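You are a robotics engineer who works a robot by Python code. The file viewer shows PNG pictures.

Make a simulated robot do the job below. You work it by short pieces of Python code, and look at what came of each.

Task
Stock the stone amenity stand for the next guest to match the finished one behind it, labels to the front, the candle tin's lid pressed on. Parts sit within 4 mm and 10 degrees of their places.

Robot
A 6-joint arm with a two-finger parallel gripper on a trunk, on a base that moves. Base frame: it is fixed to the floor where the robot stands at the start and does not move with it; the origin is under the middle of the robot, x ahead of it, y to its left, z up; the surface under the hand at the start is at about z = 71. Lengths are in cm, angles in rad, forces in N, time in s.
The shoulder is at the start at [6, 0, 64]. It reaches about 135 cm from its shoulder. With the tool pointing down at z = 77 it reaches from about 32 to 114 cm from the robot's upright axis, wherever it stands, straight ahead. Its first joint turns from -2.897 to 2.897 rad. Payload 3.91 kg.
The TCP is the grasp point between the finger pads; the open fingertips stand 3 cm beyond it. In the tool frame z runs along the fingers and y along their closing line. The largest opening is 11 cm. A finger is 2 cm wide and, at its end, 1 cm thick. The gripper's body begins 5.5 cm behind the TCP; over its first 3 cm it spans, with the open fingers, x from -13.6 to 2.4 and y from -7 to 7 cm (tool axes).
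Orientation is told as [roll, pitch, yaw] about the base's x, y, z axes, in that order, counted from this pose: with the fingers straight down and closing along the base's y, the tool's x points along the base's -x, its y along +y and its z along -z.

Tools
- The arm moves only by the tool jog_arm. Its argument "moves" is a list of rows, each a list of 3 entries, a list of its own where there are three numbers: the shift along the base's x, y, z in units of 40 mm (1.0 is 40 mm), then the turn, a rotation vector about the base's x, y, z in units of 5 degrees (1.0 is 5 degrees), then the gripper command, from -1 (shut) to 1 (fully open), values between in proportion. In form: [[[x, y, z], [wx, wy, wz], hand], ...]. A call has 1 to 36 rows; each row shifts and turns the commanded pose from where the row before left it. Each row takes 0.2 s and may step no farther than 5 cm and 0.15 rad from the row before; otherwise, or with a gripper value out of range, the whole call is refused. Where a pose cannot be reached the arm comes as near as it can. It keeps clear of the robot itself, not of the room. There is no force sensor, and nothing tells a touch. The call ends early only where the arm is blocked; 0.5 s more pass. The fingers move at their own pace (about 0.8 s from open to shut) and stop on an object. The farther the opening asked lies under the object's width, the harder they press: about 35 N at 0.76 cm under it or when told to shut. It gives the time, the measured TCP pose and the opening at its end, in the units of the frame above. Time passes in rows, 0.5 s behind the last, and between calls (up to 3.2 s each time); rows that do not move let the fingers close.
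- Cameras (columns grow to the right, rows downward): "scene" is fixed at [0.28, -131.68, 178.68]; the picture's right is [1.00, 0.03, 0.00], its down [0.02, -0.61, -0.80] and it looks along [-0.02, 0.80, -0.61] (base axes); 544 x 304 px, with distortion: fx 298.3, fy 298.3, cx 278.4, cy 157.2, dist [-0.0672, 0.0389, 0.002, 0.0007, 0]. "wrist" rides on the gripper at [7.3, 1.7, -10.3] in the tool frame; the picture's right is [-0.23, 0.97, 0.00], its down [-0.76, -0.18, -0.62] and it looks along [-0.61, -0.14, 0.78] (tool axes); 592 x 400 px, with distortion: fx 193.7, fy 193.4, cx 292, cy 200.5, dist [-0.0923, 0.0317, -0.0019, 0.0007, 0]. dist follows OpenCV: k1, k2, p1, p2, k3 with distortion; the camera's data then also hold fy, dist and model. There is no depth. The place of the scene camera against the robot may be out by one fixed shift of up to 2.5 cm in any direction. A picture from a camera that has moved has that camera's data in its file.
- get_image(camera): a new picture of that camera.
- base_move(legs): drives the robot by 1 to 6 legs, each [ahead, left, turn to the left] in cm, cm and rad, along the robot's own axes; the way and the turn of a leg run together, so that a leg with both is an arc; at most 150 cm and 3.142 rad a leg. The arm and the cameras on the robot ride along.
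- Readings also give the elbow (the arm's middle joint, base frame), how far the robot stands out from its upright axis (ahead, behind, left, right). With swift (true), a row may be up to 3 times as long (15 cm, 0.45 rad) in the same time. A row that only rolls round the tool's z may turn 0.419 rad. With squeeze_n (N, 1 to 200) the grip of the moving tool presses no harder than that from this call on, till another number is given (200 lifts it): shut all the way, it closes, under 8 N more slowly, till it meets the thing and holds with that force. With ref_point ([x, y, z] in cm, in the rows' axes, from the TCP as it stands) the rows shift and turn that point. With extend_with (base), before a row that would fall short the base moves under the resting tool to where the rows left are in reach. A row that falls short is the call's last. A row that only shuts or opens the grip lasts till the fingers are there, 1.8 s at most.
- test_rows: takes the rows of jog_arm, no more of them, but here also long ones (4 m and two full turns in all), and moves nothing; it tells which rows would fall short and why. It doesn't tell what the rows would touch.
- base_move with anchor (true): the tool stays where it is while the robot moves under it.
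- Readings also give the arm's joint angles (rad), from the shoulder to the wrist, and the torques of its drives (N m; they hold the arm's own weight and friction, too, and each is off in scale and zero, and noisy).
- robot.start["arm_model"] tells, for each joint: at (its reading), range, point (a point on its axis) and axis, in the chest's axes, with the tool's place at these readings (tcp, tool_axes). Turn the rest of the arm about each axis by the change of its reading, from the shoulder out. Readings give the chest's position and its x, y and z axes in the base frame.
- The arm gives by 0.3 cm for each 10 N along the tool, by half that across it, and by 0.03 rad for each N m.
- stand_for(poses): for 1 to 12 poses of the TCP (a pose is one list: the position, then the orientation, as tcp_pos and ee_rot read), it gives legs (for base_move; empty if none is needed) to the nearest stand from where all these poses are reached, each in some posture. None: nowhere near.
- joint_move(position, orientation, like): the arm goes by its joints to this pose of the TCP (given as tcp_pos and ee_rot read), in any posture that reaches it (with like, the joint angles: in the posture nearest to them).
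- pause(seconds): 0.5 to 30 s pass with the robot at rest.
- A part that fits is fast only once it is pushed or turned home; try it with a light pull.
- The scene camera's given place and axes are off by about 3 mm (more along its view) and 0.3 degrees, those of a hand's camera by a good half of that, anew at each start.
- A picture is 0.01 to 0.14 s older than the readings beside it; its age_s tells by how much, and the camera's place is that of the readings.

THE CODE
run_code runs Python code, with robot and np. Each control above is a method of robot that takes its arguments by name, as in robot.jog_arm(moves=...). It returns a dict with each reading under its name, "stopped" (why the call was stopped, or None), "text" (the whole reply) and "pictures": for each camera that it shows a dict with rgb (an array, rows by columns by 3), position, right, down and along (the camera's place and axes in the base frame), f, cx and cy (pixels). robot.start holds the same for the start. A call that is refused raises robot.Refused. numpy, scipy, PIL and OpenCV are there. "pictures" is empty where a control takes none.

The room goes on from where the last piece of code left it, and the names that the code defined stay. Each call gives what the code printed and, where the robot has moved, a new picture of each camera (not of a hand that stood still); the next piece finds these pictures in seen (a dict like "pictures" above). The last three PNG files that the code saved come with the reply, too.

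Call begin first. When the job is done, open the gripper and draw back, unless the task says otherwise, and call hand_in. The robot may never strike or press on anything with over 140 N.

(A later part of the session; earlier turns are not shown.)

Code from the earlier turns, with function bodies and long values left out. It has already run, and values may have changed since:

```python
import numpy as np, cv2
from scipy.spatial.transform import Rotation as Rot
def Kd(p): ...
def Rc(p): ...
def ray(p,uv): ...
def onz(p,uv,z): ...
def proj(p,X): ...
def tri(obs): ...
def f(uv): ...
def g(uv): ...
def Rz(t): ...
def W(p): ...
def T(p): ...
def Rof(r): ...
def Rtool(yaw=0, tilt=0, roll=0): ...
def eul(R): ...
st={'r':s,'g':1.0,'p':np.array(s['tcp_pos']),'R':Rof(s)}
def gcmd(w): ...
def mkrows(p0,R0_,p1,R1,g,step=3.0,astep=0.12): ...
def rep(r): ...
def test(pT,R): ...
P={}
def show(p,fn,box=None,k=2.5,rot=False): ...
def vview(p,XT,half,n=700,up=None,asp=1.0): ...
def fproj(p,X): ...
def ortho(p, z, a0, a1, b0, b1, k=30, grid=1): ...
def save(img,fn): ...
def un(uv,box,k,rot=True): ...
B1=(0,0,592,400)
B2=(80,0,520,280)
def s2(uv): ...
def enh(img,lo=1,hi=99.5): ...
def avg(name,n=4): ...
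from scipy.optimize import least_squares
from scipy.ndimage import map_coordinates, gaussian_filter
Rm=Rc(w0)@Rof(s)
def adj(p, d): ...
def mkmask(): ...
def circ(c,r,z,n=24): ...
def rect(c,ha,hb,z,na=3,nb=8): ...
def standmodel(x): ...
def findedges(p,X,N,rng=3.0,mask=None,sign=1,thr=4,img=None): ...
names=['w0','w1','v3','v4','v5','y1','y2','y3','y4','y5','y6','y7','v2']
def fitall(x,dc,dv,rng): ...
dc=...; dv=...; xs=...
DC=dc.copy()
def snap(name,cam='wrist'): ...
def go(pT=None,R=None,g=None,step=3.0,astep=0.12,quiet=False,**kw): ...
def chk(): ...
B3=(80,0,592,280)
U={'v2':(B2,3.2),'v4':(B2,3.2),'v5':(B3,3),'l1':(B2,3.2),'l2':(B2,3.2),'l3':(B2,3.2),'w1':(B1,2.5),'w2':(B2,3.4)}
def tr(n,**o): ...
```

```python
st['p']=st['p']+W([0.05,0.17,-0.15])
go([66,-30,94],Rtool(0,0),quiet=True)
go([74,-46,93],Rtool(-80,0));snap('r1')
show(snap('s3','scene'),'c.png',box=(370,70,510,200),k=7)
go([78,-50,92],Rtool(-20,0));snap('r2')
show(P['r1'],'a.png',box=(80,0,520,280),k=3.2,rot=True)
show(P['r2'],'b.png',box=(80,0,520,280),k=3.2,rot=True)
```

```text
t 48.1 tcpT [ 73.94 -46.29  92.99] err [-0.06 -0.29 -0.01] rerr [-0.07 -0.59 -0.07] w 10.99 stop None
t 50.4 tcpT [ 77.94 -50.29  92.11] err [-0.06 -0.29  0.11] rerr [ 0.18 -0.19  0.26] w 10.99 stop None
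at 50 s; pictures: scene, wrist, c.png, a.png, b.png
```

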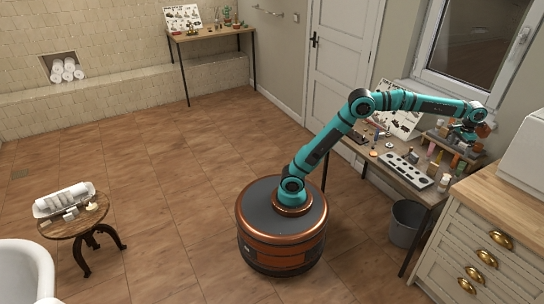

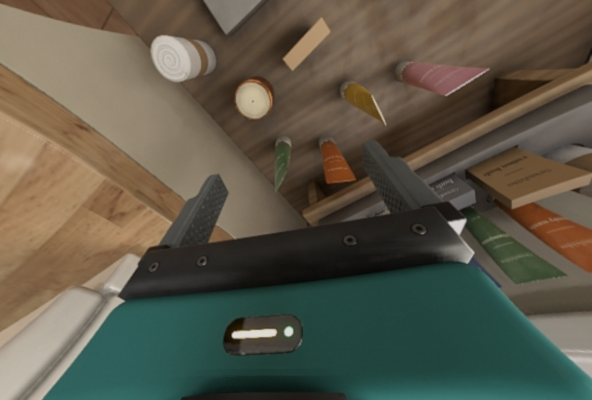

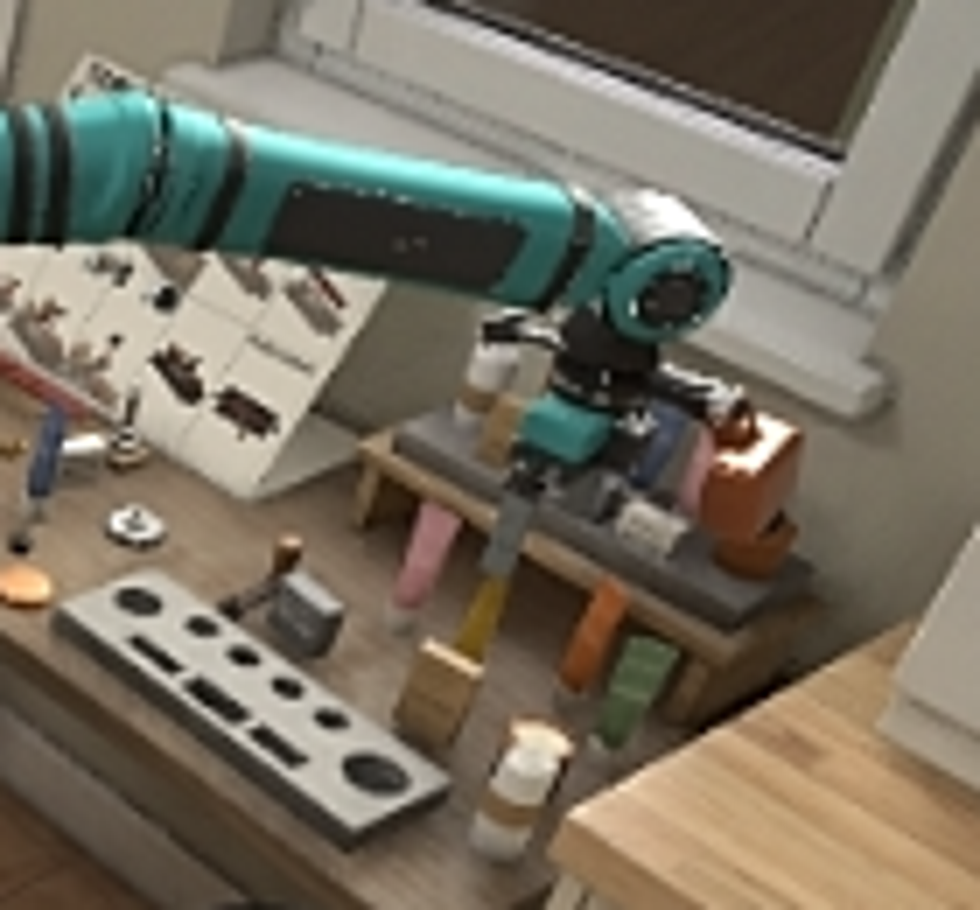

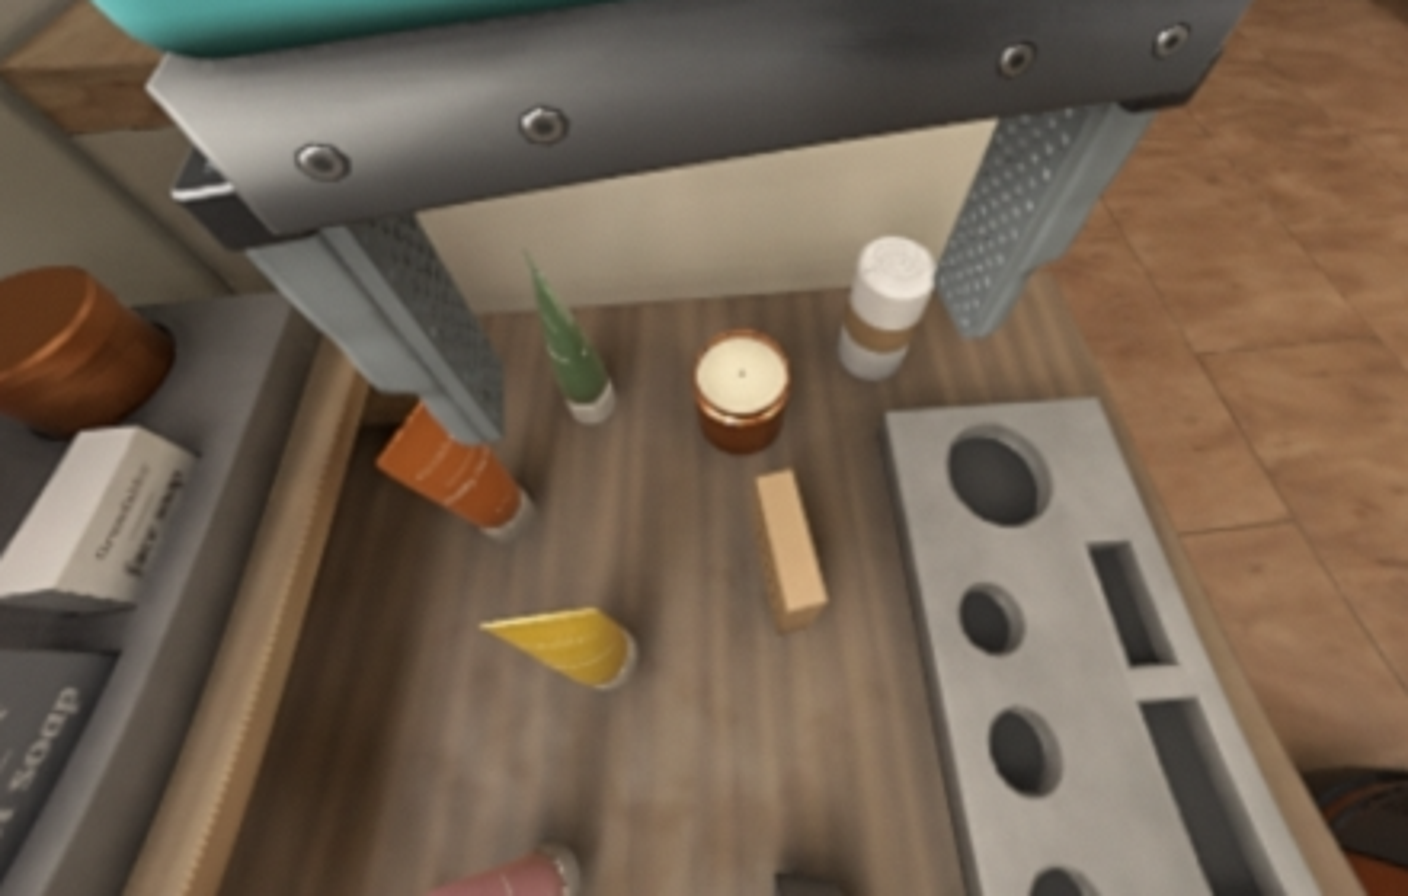

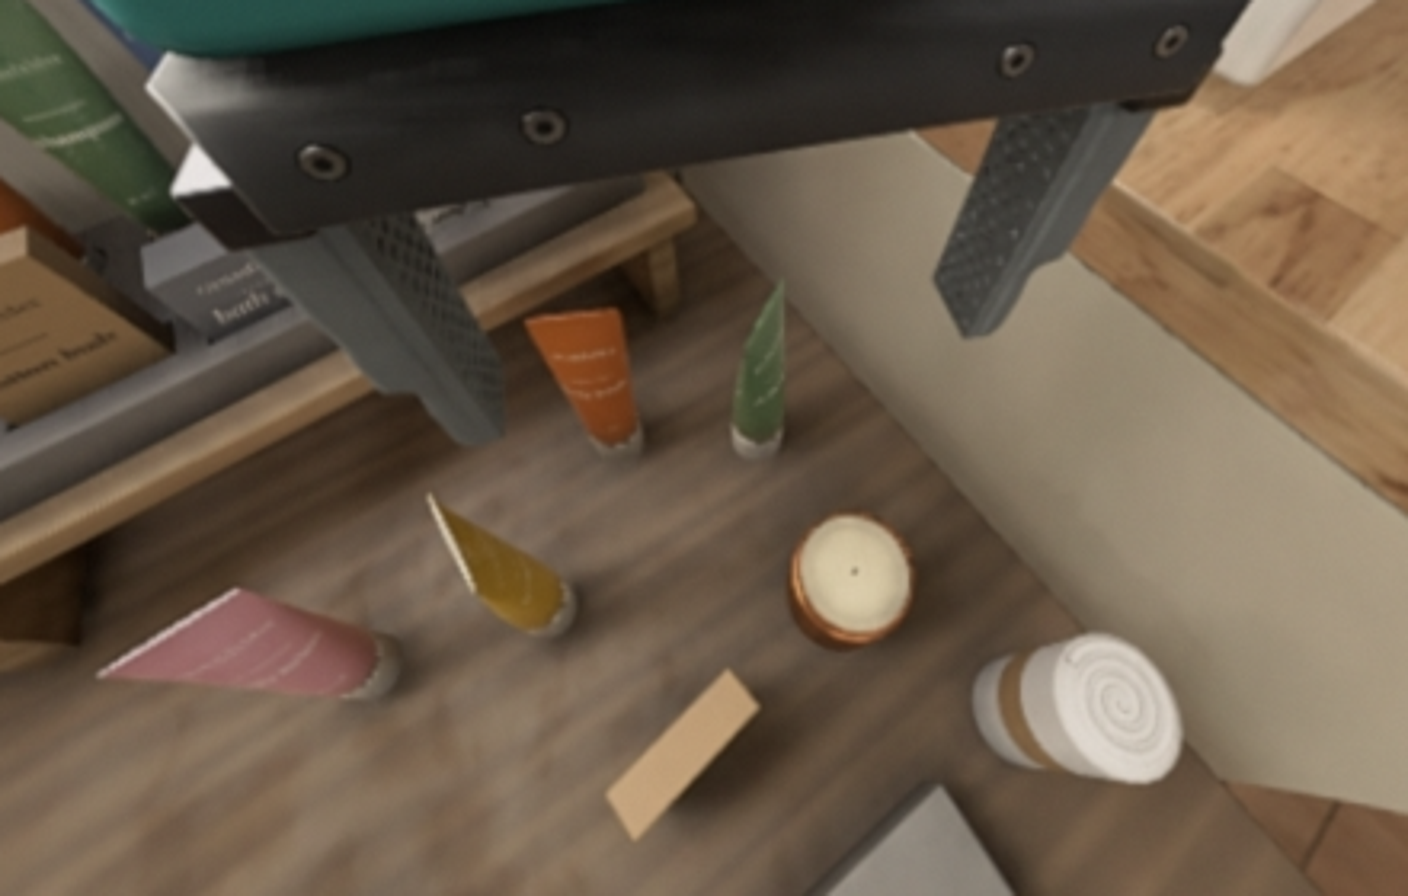

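```python
U.update(r1=(B2,3.2),r2=(B2,3.2))
def linefit(obs,x0):
    # line ~along a: b=b0+k*(a-70), z const
    def res(x):
        out=[]
        for k,uv in obs:
            q=T(onz(P[k],un(uv,*U[k]),x[1]));out.append(q[1]-x[0]-x[2]*(q[0]-70))
        return out
    o=least_squares(res,x0);print(o.x,o.fun)
linefit([('r2',(1115,183)),('r2',(1408,395)),('v2',(1165,112)),('v2',(1408,335)),('w1',(1060,432)),('w1',(1232,627)),('w2',(1062,333)),('w2',(1494,520)),('v4',(1230,50)),('v4',(1408,198))],[-66,86,0])
linefit([('r2',(1070,252)),('r2',(1408,517)),('v2',(1123,178)),('v2',(1408,490)),('w2',(1035,360)),('w2',(1494,588)),('v4',(1160,115)),('v4',(1408,345))],[-66,83,0])
tr('appliance corner',r2=(1245,85),v2=(1390,103),w2=(1385,370))
tr('wick',v2=(895,441),v4=(825,207),r1=(742,373),r2=(855,571))
tr('towel',v2=(1092,584),r1=(896,262),r2=(1122,706))
tr('orange l',v2=(693,163),r1=(376,463),r2=(526,321))
tr('orange r',v2=(767,167),r2=(617,309),r1=(422,402))
tr('green r',v2=(902,184),r1=(526,250),r2=(784,278))
tr('pink r',v2=(460,265),w2=(767,570),r2=(239,589))
tr('pink l',w2=(704,587),r2=(97,676))
tr('yel far',r1=(480,626),r2=(430,494),v2=(598,250))
tr('yel near',r1=(595,607),r2=(474,591))
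tr('tan ++',v2=(657,502),v4=(615,224),r2=(607,796),r1=(786,614))
tr('tan +-',v2=(772,457),v4=(714,196),r2=(729,669),r1=(755,477))
tr('tan --',v2=(787,487),v4=(725,213),r2=(760,707),r1=(792,469))
tr('tan -+',v2=(669,535),v4=(621,246),r2=(636,840),r1=(827,601))
tr('riser corner',r2=(696,210),w2=(1020,470))
tr('ref tan',r2=(25,228),w2=(705,407))
ims=[]
for k in ['l1','v5','l3','w0']:
    ims.append(ortho(P[k],72.6,51,60,-20,-11,k=50))
save(np.hstack([np.vstack(ims[:2]),np.vstack(ims[2:])]),'a.png')
ims=[]
for k in ['v2','v4','r1','r2']:
    ims.append(ortho(P[k],75.7,69,78,-57.5,-48.5,k=50))
save(np.hstack([np.vstack(ims[:2]),np.vstack(ims[2:])]),'b.png')
```

```text
[-65.72  87.31   0.04] [-0.33  0.19 -0.16 -0.09 -0.48  0.32  0.47  0.43 -0.61  0.26]
[-65.56  83.74   0.06] [-0.24  0.14 -0.14  0.23  0.22 -0.27 -0.14  0.2 ]
appliance corner [ 76.72 -71.41  89.59] 0.3
wick [ 73.36 -52.81  76.08] 0.9
towel [ 65.65 -56.17  79.95] 0.7
orange l [ 86.3  -46.35  82.89] 1.1
orange r [ 86.04 -49.69  81.58] 2.4
green r [ 82.31 -55.25  83.35] 1.0
pink r [ 81.96 -35.75  83.41] 1.4
pink l [ 81.85 -32.18  83.29] 2.3
yel far [ 81.8  -41.34  83.01] 0.3
yel near [ 78.35 -41.68  83.21] 0.4
tan ++ [ 72.44 -41.92  78.52] 1.5
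tan +- [ 73.18 -46.82  78.51] 0.9
tan -- [ 71.74 -47.03  78.77] 1.1
tan -+ [ 71.02 -42.16  78.61] 1.7
riser corner [ 89.18 -55.29  81.03] 0.9
ref tan [ 94.   -33.96  88.81] 0.3
at 50 s; pictures: a.png, b.png
```

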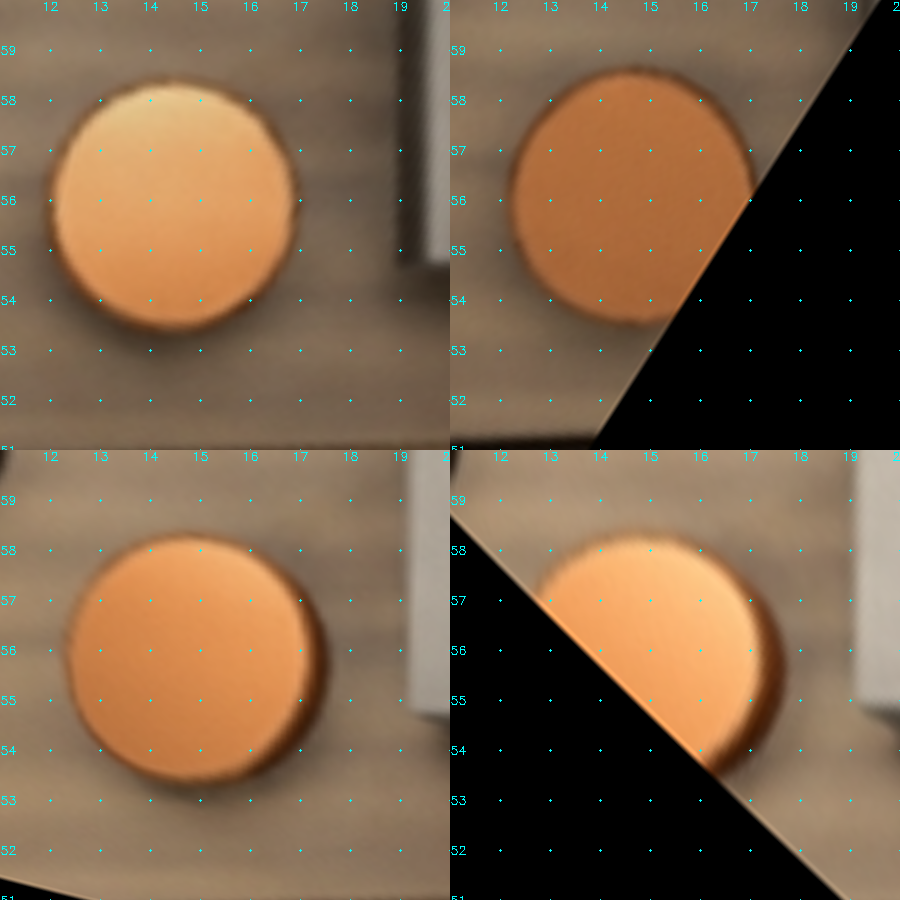

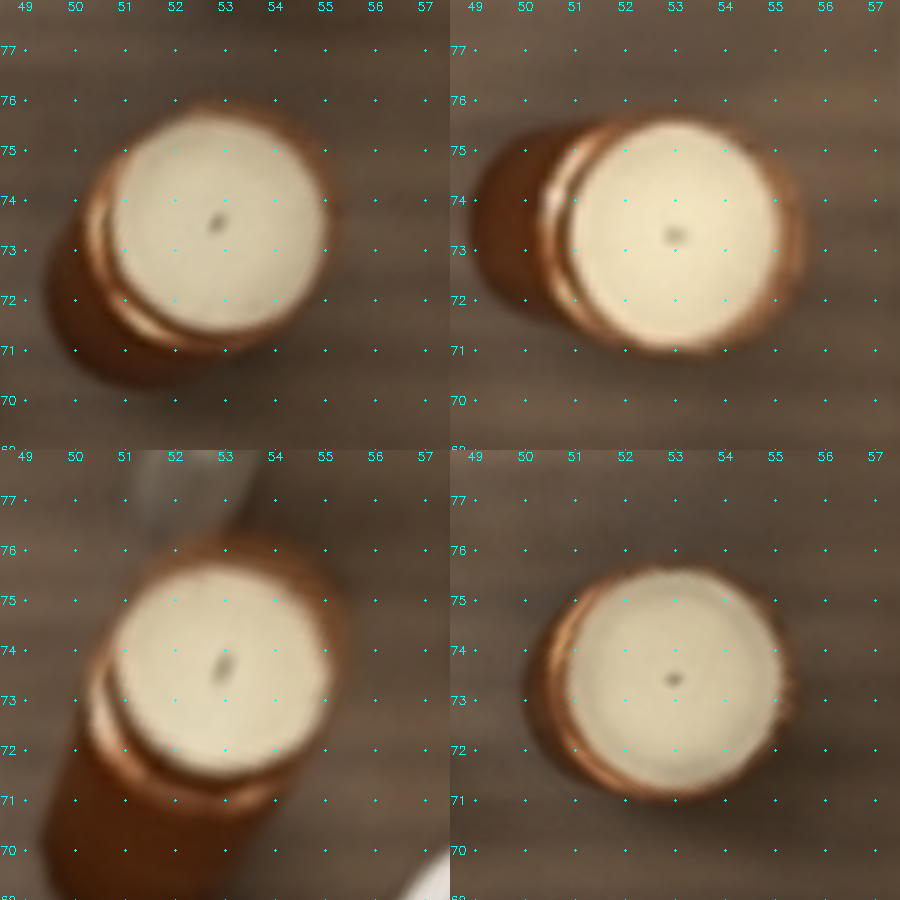

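```python
def hp(img): 
    g=img.astype(float).mean(2);return gaussian_filter(g,1.5)-gaussian_filter(g,12)
def sweep(ks,box,zs):
    out=[]
    for z in zs:
        I=[hp(ortho(P[k],z,*box,k=20,grid=0)) for k in ks];I=[(i-i.mean())/i.std() for i in I]
        out.append(np.mean([(I[i]*I[j]).mean() for i in range(len(I)) for j in range(i)]))
    print(ks,'best',zs[np.argmax(out)],max(out))
zs=np.arange(70.3,72.4,.05)
sweep(['l1','l2','l3','v3'],(68,80,-21,-15.5),zs)
sweep(['r1','r2','v2','v3'],(67.5,77,-40,-36),zs)
sweep(['y1','y2','y4','y5','y6','y7','v4'],(66.8,69.8,-40,-28),zs)
save(np.vstack([np.hstack([ortho(P[k],z,57,66,-52.5,-43.5,k=45) for k in ['y6','v4','v5']]) for z in [72.0,72.3]]),'a.png')
save(np.hstack([ortho(P[k],80,62,70,-60,-52,k=50) for k in ['v2','r1','r2']]),'b.png')
```

```text
['l1', 'l2', 'l3', 'v3'] best 70.89999999999996 0.8449294263371506
['r1', 'r2', 'v2', 'v3'] best 71.14999999999995 0.5514935654452672
['y1', 'y2', 'y4', 'y5', 'y6', 'y7', 'v4'] best 72.39999999999988 0.47690996743890435
at 50 s; pictures: a.png, b.png
```

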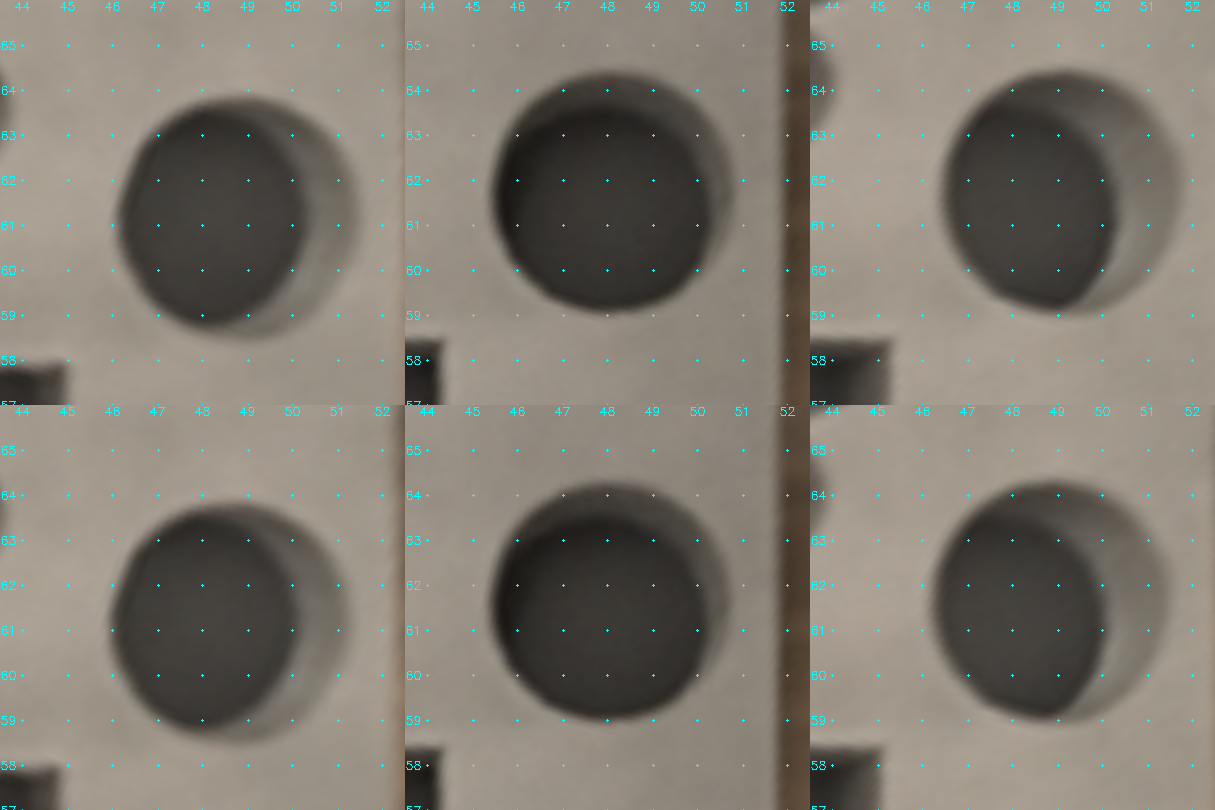

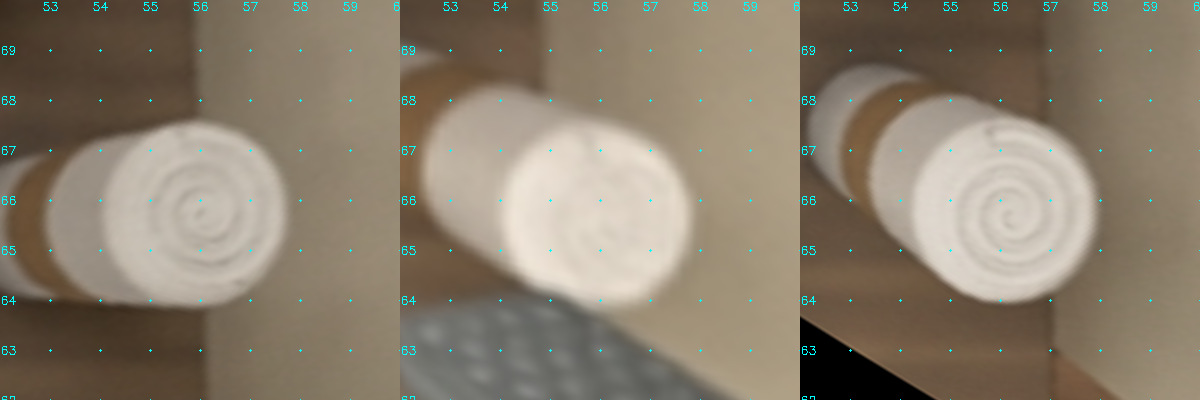

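```python
ZT=71.0;ZF=72.0;ZS=xs[3]
def sp(a,b): return (Rz(np.radians(xs[2]))@[a,b,0]+[xs[0],xs[1],0])[:2]
PL={'towel':sp(*xs[10:12]),'tin':sp(*xs[13:15])}
for i,n in enumerate(['orange','green','blue','pink']): PL[n]=sp(xs[6],xs[7]-i*xs[8])
for i,n in enumerate(['tan','grey','white']): PL[n]=sp(xs[16],xs[17+3*i])
print(PL)
def meas():
    # TCP pose: mean of the reading and of what the camera's pose gives
    r=st['r'];p=robot.get_image(camera='wrist')['pictures']['wrist']
    R1=Rof(r);R2=Rc(p).T@Rm0;Rr=Rot.from_matrix([R1,R2]).mean().as_matrix()
    return (np.array(r['tcp_pos'])+p['position']-Rr@tm0)/2,Rr
Rm0=Rm@Rot.from_rotvec(np.radians([0,-.145,.195])).as_matrix().T
tm0=np.array([7.27,1.74,-10.31])
r=st['r'];p=robot.get_image(camera='wrist')['pictures']['wrist']
for sg in (1,-1):
    Rx=Rm@Rot.from_rotvec(sg*np.radians([0,-.145,.195])).as_matrix()
    print(sg,Rx.round(3).tolist())
def nomR():
    rt=np.array([-7.3*0-1.7,7.3,0]);rt/=np.linalg.norm(rt);return rt
print(np.round(nomR(),4))
```

```text
{'towel': array([ 61.26, -22.58]), 'tin': array([ 61.2 , -47.82]), 'orange': array([ 63.45, -27.79]), 'green': array([ 63.44, -32.4 ]), 'blue': array([ 63.43, -37.01]), 'pink': array([ 63.42, -41.62]), 'tan': array([ 57.07, -28.57]), 'grey': array([ 57.06, -35.3 ]), 'white': array([ 57.04, -41.78])}
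1 [[-0.227, 0.974, 0.001], [-0.762, -0.177, -0.623], [-0.606, -0.142, 0.783]]
-1 [[-0.234, 0.972, -0.0], [-0.758, -0.183, -0.626], [-0.609, -0.146, 0.779]]
[-0.23  0.97  0.  ]
at 50 s; pictures: none, as the robot has not moved
```

```python
Rm0=Rm@Rot.from_rotvec(np.radians([0,-.145,.195])).as_matrix()
tm0=np.array([7.3,1.72,-10.3])
def fine(pT,R=None,n=2,tol=0.07,**kw):
    R=st['R'] if R is None else R
    go(pT,R,quiet=True,**kw)
    for i in range(n+1):
        p,Rr=meas();e=p-W(pT);er=Rot.from_matrix(Rr@R.T).as_rotvec()
        if i==n or (np.abs(T(e)).max()<tol and np.degrees(np.abs(er)).max()<0.25): break
        st['p']=st['p']+0.8*e;st['R']=Rot.from_rotvec(0.7*er).as_matrix()@st['R']
        go(pT,R,quiet=True)
    print('t',st['r']['clock'],'at',T(p),'err',T(e),'rerr',np.degrees(T(er)),'w',st['r']['grip_width'],'it',i)
def grip(w,sq=None):
    st['g']=gcmd(w);kw={} if sq is None else {'squeeze_n':sq}
    r=robot.jog_arm(moves=[[[0,0,0],[0,0,0],st['g']]]+[[[0,0,0],[0,0,0],st['g']]]*2,**kw);st['r']=r;rep(r);return r
def draw(p,curves,XT,half,n=700,up=None,asp=1.0,e=False):
    v=vview(p,XT,half,n,up,asp);img=v['rgb'].copy()
    if e: img=enh(img)
    for c in curves:
        uv=fproj(v,W(c))
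        for q in uv: cv2.circle(img,(int(round(q[0])),int(round(q[1]))),1,(0,255,0),-1)
    return img
def cC(c,r,z,n=48): return circ(c,r,z,n)[0]
go([70,-52,92],Rtool(50,0),g=gcmd(7))
fine([65.72,-56.0,85.5],Rtool(50,0))
p=snap('t1')
save(draw(p,[cC((65.72,-56),1.85,80),cC((65.72,-56),1.85,71)],[65.72,-56,77],7,900),'a.png')
show(snap('s','scene'),'c.png',box=(370,70,510,200),k=7)
```

```text
t 53.2 tcpT [ 70.06 -51.98  92.07] err [0.06 0.02 0.07] rerr [0.32 0.03 0.04] w 6.99 stop None
t 56.1 at [ 65.75 -55.96  85.43] err [ 0.03  0.04 -0.07] rerr [ 0.15  0.35 -0.01] w 6.99 it 2
at 56 s; pictures: scene, wrist, a.png, c.png
```

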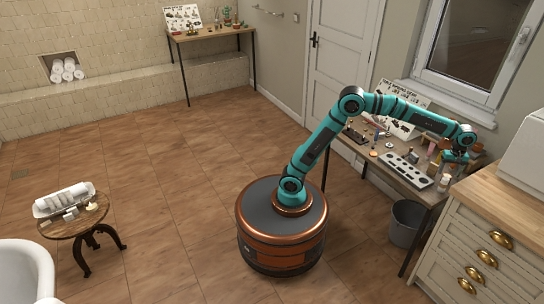

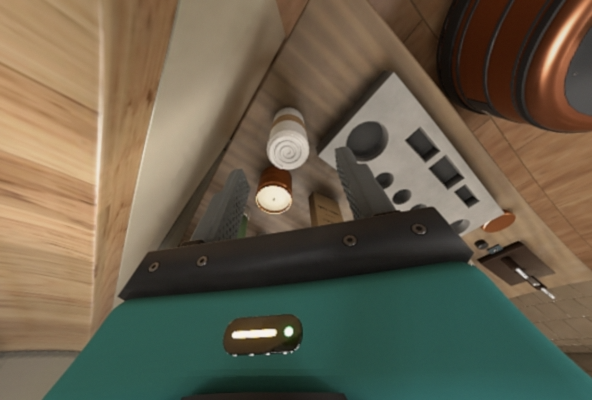

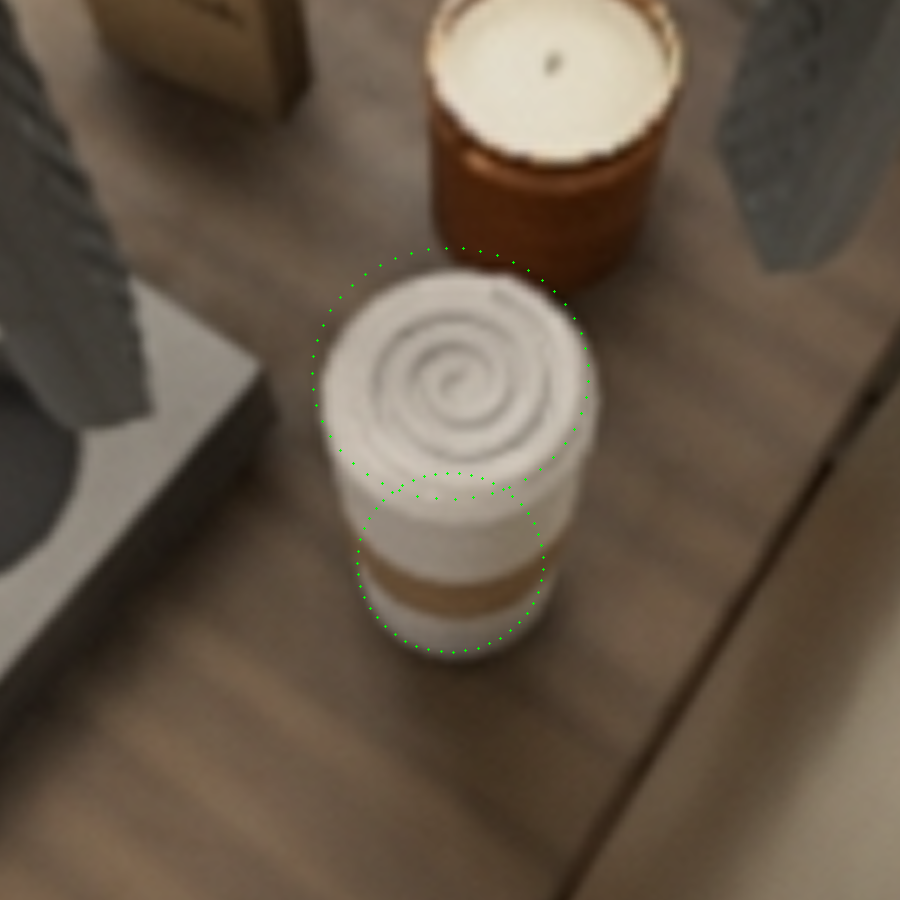

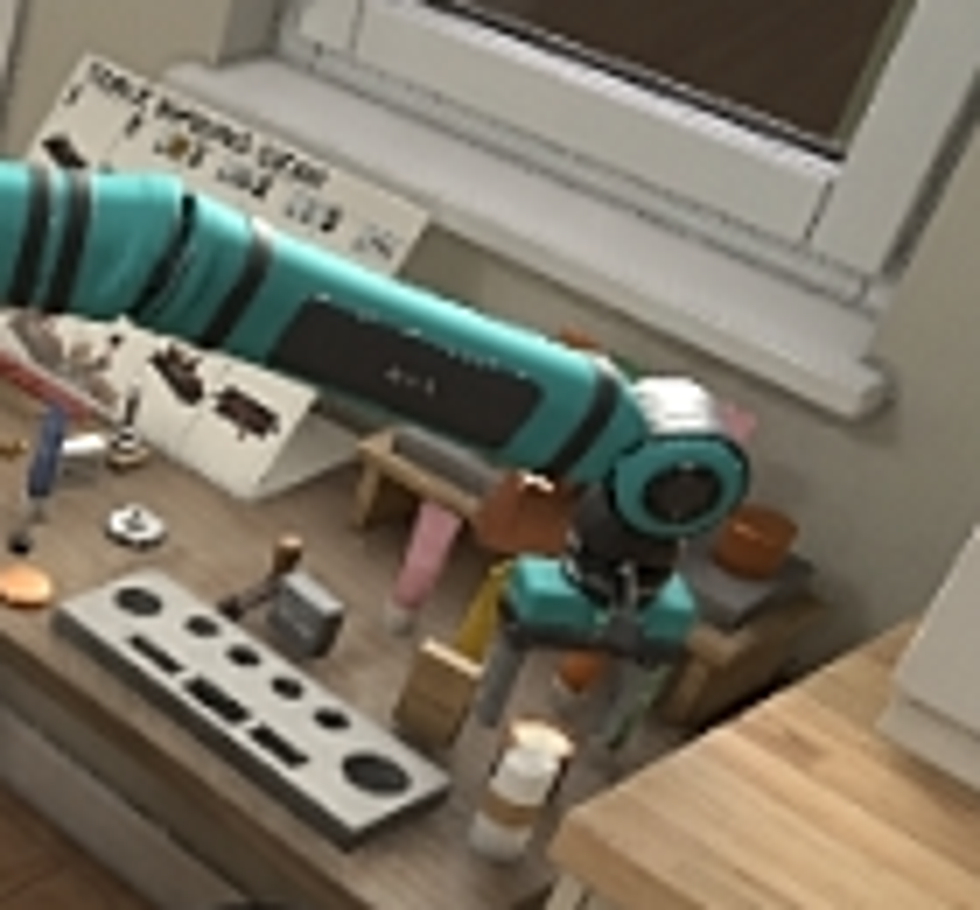

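```python
def gmask(p):
    w=p.get('w',11.0);m=np.zeros((400,592),np.uint8)
    cv2.fillPoly(m,[np.array([(0,400),(30,395),(112,295),(140,243),(440,200),(468,198),(482,260),(592,372),(592,400)])],1)
    Rt=Rc(p).T@Rm0;o=p['position']-Rt@(tm0+DC[:3])
    for sg in(1,-1):
        pts=np.array([[x,sg*(w/2+y),z] for x in(-1.1,1.1) for y,z in((-.05,3.1),(1.1,3.1),(-.05,-5),(2,-5),(1.7,0))])
        cv2.fillConvexPoly(m,cv2.convexHull(fproj(p,pts@Rt.T+o).astype(np.int32)),1)
    return cv2.dilate(m,np.ones((3,3),np.uint8))
def cedges(p,X,Tn,rng,thr=6,usemask=True):
    uv=fproj(p,X);t2=fproj(p,X+0.02*Tn)-uv
    n=np.c_[-t2[:,1],t2[:,0]];n/=np.linalg.norm(n,axis=1,keepdims=True)+1e-12
    ss=np.arange(-rng-.5,rng+.51,.1);pts=uv[:,None]+ss[None,:,None]*n[:,None]
    ok=(pts[...,0].min(1)>1)&(pts[...,0].max(1)<590)&(pts[...,1].min(1)>1)&(pts[...,1].max(1)<398)
    if usemask: ok&=map_coordinates(gmask(p),[uv[:,1],uv[:,0]],order=0,mode='nearest')==0
    if 'sm' not in p: p['sm']=gaussian_filter(p['rgb'].astype(float),(0.5,0.5,0))
    I=np.stack([map_coordinates(p['sm'][...,c],[pts[...,1],pts[...,0]],order=3,mode='nearest') for c in range(3)],-1)
    G=np.linalg.norm(I[:,10:]-I[:,:-10],axis=2);k=G.argmax(1);sm=ss[5:-5][k]
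    ok&=(k>0)&(k<G.shape[1]-1)&(G.max(1)>thr)
    return uv+sm[:,None]*n,n,ok
def fitm(model,x,ks,sig,rngs=(3,2,1.2),usemask=True,verbose=True):
    x=np.array(x,float);xp=x.copy();sig=np.array(sig,float)
    for rng in rngs:
        E=[]
        for k in ks:
            X,Tn=model(x,T(P[k]['position']));E.append(cedges(P[k],W(X),W(Tn),rng,usemask=usemask))
        def res(v):
            out=[(v-xp)/sig]
            for k,(e,n,ok) in zip(ks,E):
                X,_=model(v,T(P[k]['position']))
                if ok.sum()==0: continue
                r=((fproj(P[k],W(X[ok]))-e[ok])*n[ok]).sum(1)/0.5;out.append(np.sign(r)*np.sqrt(np.log1p(r*r)))
            return np.concatenate(out)
        o=least_squares(res,x);x=o.x
    if verbose: print('fit',x,'n',[int(e[2].sum()) for e in E],'cost/pt %.2f'%(2*o.cost/max(1,sum(e[2].sum() for e in E))))
    return x
def cylm(x,o,top=True,bot=True,side=(.08,.92)):
    a,b,r,z0,z1=x[:5];d=o[:2]-x[:2];D=np.linalg.norm(d);ph=np.arctan2(d[1],d[0]);al=np.arccos(min(r/D,.999))
    X=[];Tn=[]
    for sg in(1,-1):
        t=ph+sg*al
        for u in np.linspace(*side,12): X.append([a+r*np.cos(t),b+r*np.sin(t),z0+u*(z1-z0)]);Tn.append([0,0,1])
    if bot:
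        for t in ph+np.linspace(-.85,.85,12)*al: X.append([a+r*np.cos(t),b+r*np.sin(t),z0]);Tn.append([-np.sin(t),np.cos(t),0])
    if top:
        for t in ph+np.pi+np.linspace(-.9,.9,16)*(np.pi-al): X.append([a+r*np.cos(t),b+r*np.sin(t),z1]);Tn.append([-np.sin(t),np.cos(t),0])
    return np.array(X),np.array(Tn,float)
def drawm(k,model,x,XT,half,n=500,**kw): return draw(P[k],[model(x,T(P[k]['position']))[0]],XT,half,n,**kw)
ks=['t1','r1','r2','v2','v5','y6']
xt=fitm(cylm,[65.65,-56.1,1.85,71,79.7],ks,[1,1,.3,.1,.5])
I=[drawm(k,cylm,xt,[65.7,-56,75.5],6,450) for k in ks]
save(np.vstack([np.hstack(I[:3]),np.hstack(I[3:])]),'a.png')
```

```text
fit [ 65.69 -56.21   1.87  71.36  79.6 ] n [47, 34, 48, 46, 49, 25] cost/pt 0.58
at 56 s; pictures: a.png
```

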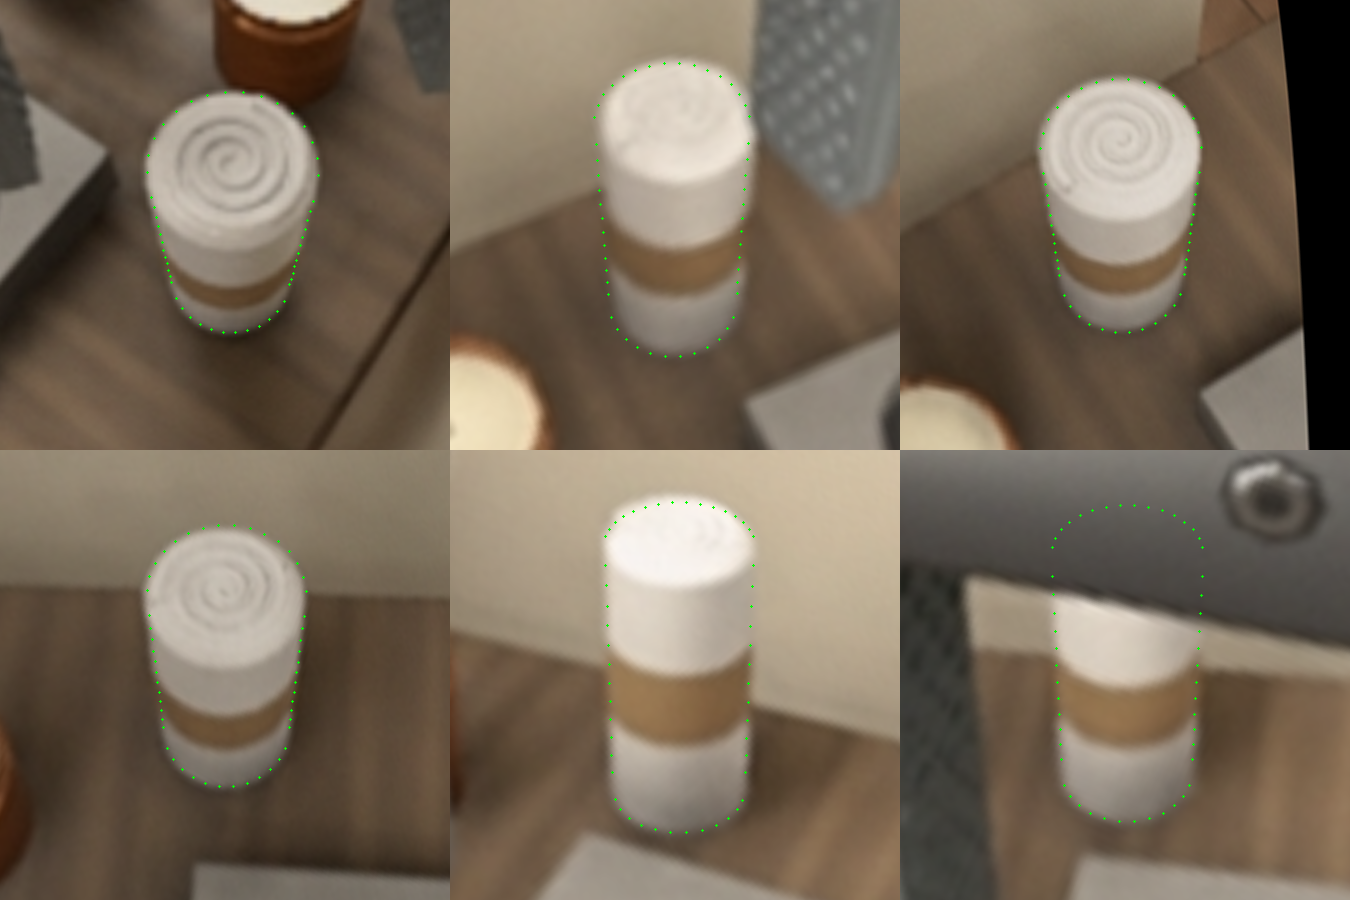

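```python
go([65.69,-56.21,82.5],step=1.5,quiet=True)
fine([65.69,-56.21,79.5],step=1.5)
snap('t2');x2=fitm(cylm,xt,['t2'],[1,1,.02,.05,.05])
grip(0,12)
snap('t3');x3=fitm(cylm,xt,['t3'],[1,1,.02,.05,.05])
print(T(meas()[0]))
save(np.hstack([drawm('t2',cylm,x2,[65.7,-56.2,77],6,700),drawm('t3',cylm,x3,[65.7,-56.2,77],6,700)]),'a.png')
```

```text
t 59.2 at [ 65.6  -56.16  79.47] err [-0.09  0.05 -0.03] rerr [-0.    0.04 -0.04] w 6.99 it 2
fit [ 65.6  -56.13   1.87  71.37  79.59] n [46] cost/pt 0.24
t 62.8 tcpT [ 65.58 -56.34  79.52] err [-0.11 -0.13  0.02] rerr [-0.09  0.07 -0.01] w 3.71 stop None
fit [ 65.56 -56.12   1.88  71.37  79.61] n [29] cost/pt 0.22
[ 65.6  -56.21  79.51]
at 63 s; pictures: scene, wrist, a.png
```

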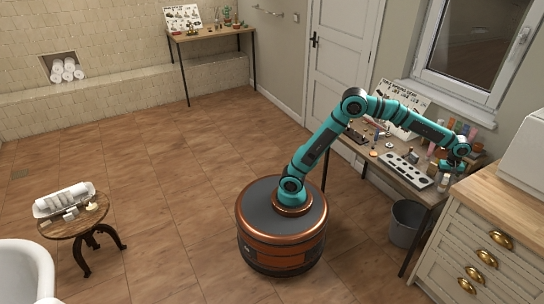

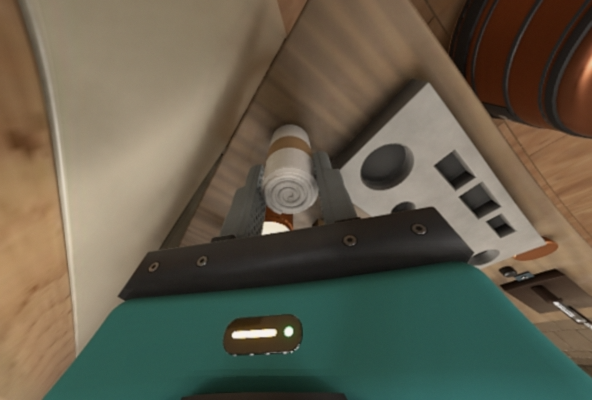

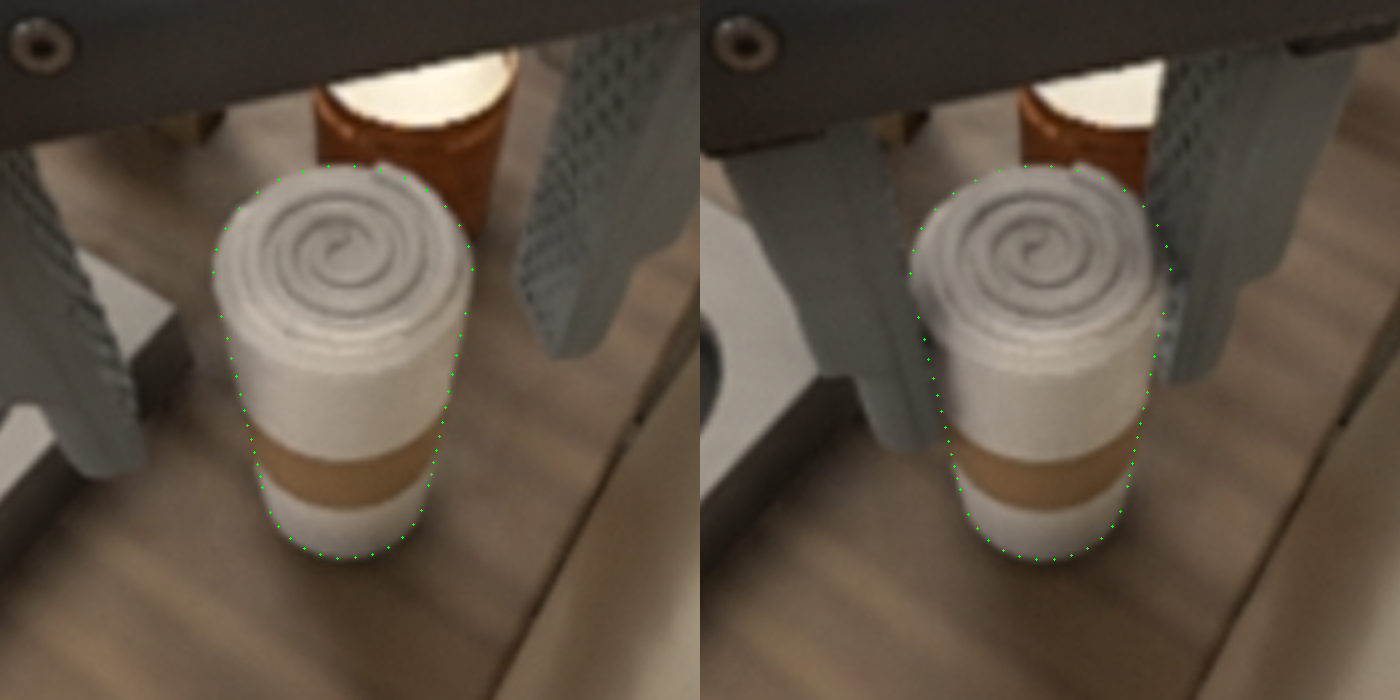

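```python
def standfix(k,extra=None,verbose=True):
    # refine the picture's camera pose on the stand's edges; extra: list of (n,3) table-frame hulls to mask
    p=P[k];m=gmask(p)
    for h in (extra or []):
        cv2.fillConvexPoly(m,cv2.convexHull(fproj(p,W(h)).astype(np.int32)),1)
    m=cv2.dilate(m,np.ones((5,5),np.uint8))
    X,N=standmodel(xs);d=np.zeros(6)
    for rng in(3,1.5,1.0):
        e,n,ok=findedges(adj(p,d),X,N,rng,mask=m)
        def res(v):
            r=((fproj(adj(p,v),X[ok])-e[ok])*n[ok]).sum(1)/0.4
            return np.r_[np.sign(r)*np.sqrt(np.log1p(r*r)),v/np.array([.1,.1,.1,.2,.2,.2])]
        o=least_squares(res,d);d=o.x
    if verbose: print('standfix',d,'n',ok.sum(),'cost/pt %.2f'%(2*o.cost/ok.sum()))
    P[k]=adj(p,d);return d
def tocam(k,XT): return (W(XT)-P[k]['position'])@Rc(P[k]).T
def fromcam(k,c): return T(np.array(c)@Rc(P[k])+P[k]['position'])
def hullc(c,r,z0,z1): return np.vstack([cC(c,r,z0,16),cC(c,r,z1,16)])
held=tocam('t3',[[x3[0],x3[1],x3[3]],[x3[0],x3[1],x3[4]]])
go([65.69,-56.21,81],step=0.8,quiet=True)
go([65.3,-55,88],step=2,quiet=True)
go([*PL['towel'],87],step=2.5)
fine([*PL['towel'],82.7],step=1.5)
snap('t4');h=fromcam('t4',held)
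standfix('t4',[hullc(h[0],2,h[0,2],h[1,2])]);h=fromcam('t4',held);print(h,PL['towel'])
x4=fitm(cylm,[h[0,0],h[0,1],1.87,h[0,2],h[1,2]],['t4'],[1,1,.02,.05,.05])
save(draw(P['t4'],[cylm(x4,T(P['t4']['position']))[0],T(standmodel(xs)[0])],[*PL['towel'],76],7,900),'a.png')
```

```text
t 69.0 tcpT [ 61.15 -22.61  87.23] err [-0.12 -0.03  0.23] rerr [-0.13  0.11 -0.01] w 3.71 stop None
t 71.4 at [ 61.26 -22.41  82.69] err [ 0.    0.17 -0.01] rerr [-0.1   0.11 -0.01] w 3.71 it 2
standfix [-0.01  0.05 -0.09  0.12  0.09  0.21] n 107 cost/pt 0.43
[[ 61.2  -22.46  74.56]
 [ 61.21 -22.42  82.8 ]] [ 61.26 -22.58]
fit [ 61.19 -22.47   1.88  74.56  82.83] n [27] cost/pt 0.17
at 71 s; pictures: scene, wrist, a.png
```

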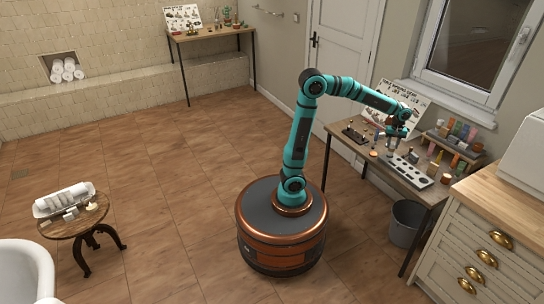

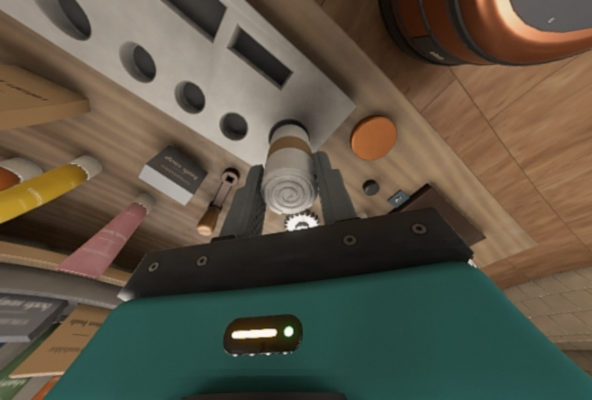

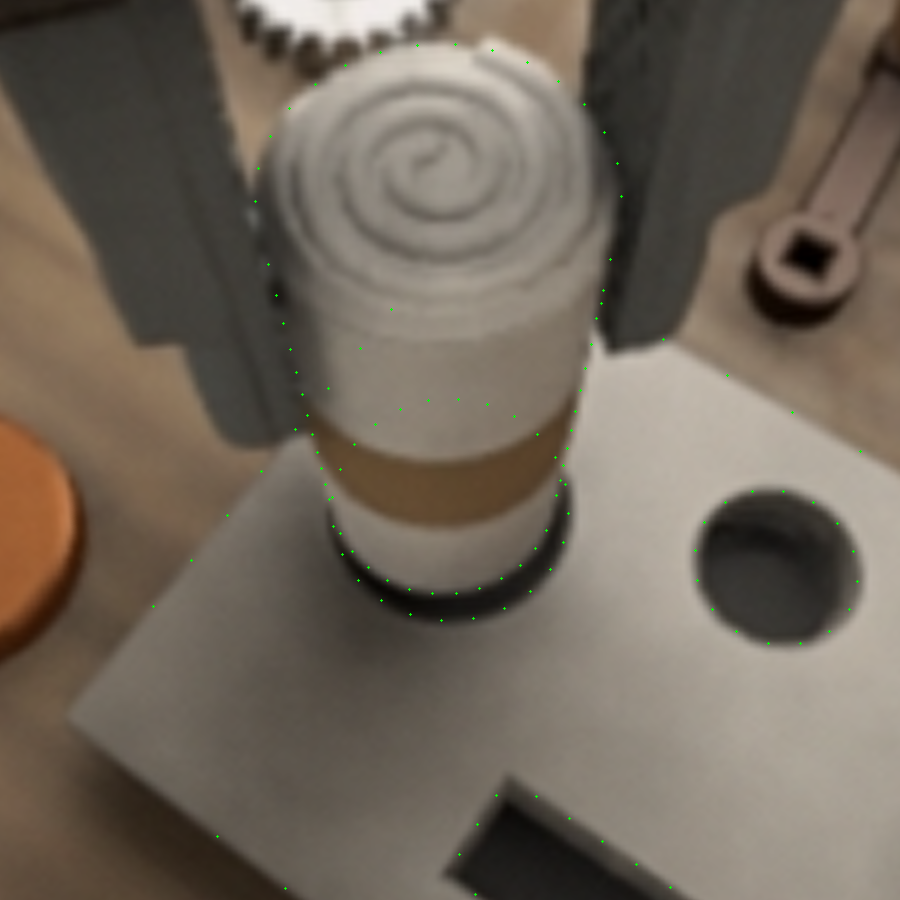

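```python
def rel(d,dyaw=0,step=0.7):
    return go(T(st['p'])+np.array(d,float),Rz(np.radians(dyaw))@st['R'],step=step,quiet=True)
def look(k,hull):
    snap(k);h=fromcam(k,held);standfix(k,[hull(h)]+placed_hulls,verbose=False);return fromcam(k,held)
placed_hulls=[]
def lower(target,zs,hull,k='ins'):
    h=look(k,hull)
    for z in zs:
        d=np.r_[target-h[0,:2],z-h[0,2]]
        if np.abs(d[:2]).max()>0.12: rel([d[0],d[1],0]);d[:2]=0
        rel(d);h=look(k,hull)
        print('z',z,'-> off',h[0,:2]-target,'z %.2f'%h[0,2],'top off',h[1,:2]-target,'w',st['r']['grip_width'],'tq',st['r']['joint torques'])
    return h
hc=lambda h:hullc(h[0],2.05,h[0,2],h[1,2])
h=lower(PL['towel'],[74.2,73.2,72.3],hc)
x4=fitm(cylm,[h[0,0],h[0,1],1.87,h[0,2],h[1,2]],['ins'],[1,1,.02,.05,.05])
save(draw(P['ins'],[cylm([h[0,0],h[0,1],1.87,h[0,2],h[1,2]],T(P['ins']['position']))[0],T(standmodel(xs)[0])],[*PL['towel'],76],7,900),'a.png')
```

```text
z 74.2 -> off [-0.17  0.07] z 74.32 top off [-0.14  0.1 ] w 3.71 tq [-0.75, -26.55, -0.58, -16.61, -0.15, -0.13, 0.04]
z 73.2 -> off [0.05 0.02] z 72.96 top off [0.09 0.06] w 3.71 tq [-2.55, -26.58, -1.16, -18.26, 0.26, -0.79, 0.25]
z 72.3 -> off [0.03 0.02] z 72.54 top off [0.05 0.04] w 3.71 tq [-0.68, -25.94, -1.08, -14.63, -0.23, -0.13, 0.2]
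fit [ 61.29 -22.59   1.89  72.54  80.79] n [25] cost/pt 0.55
at 74 s; pictures: scene, wrist, a.png
```

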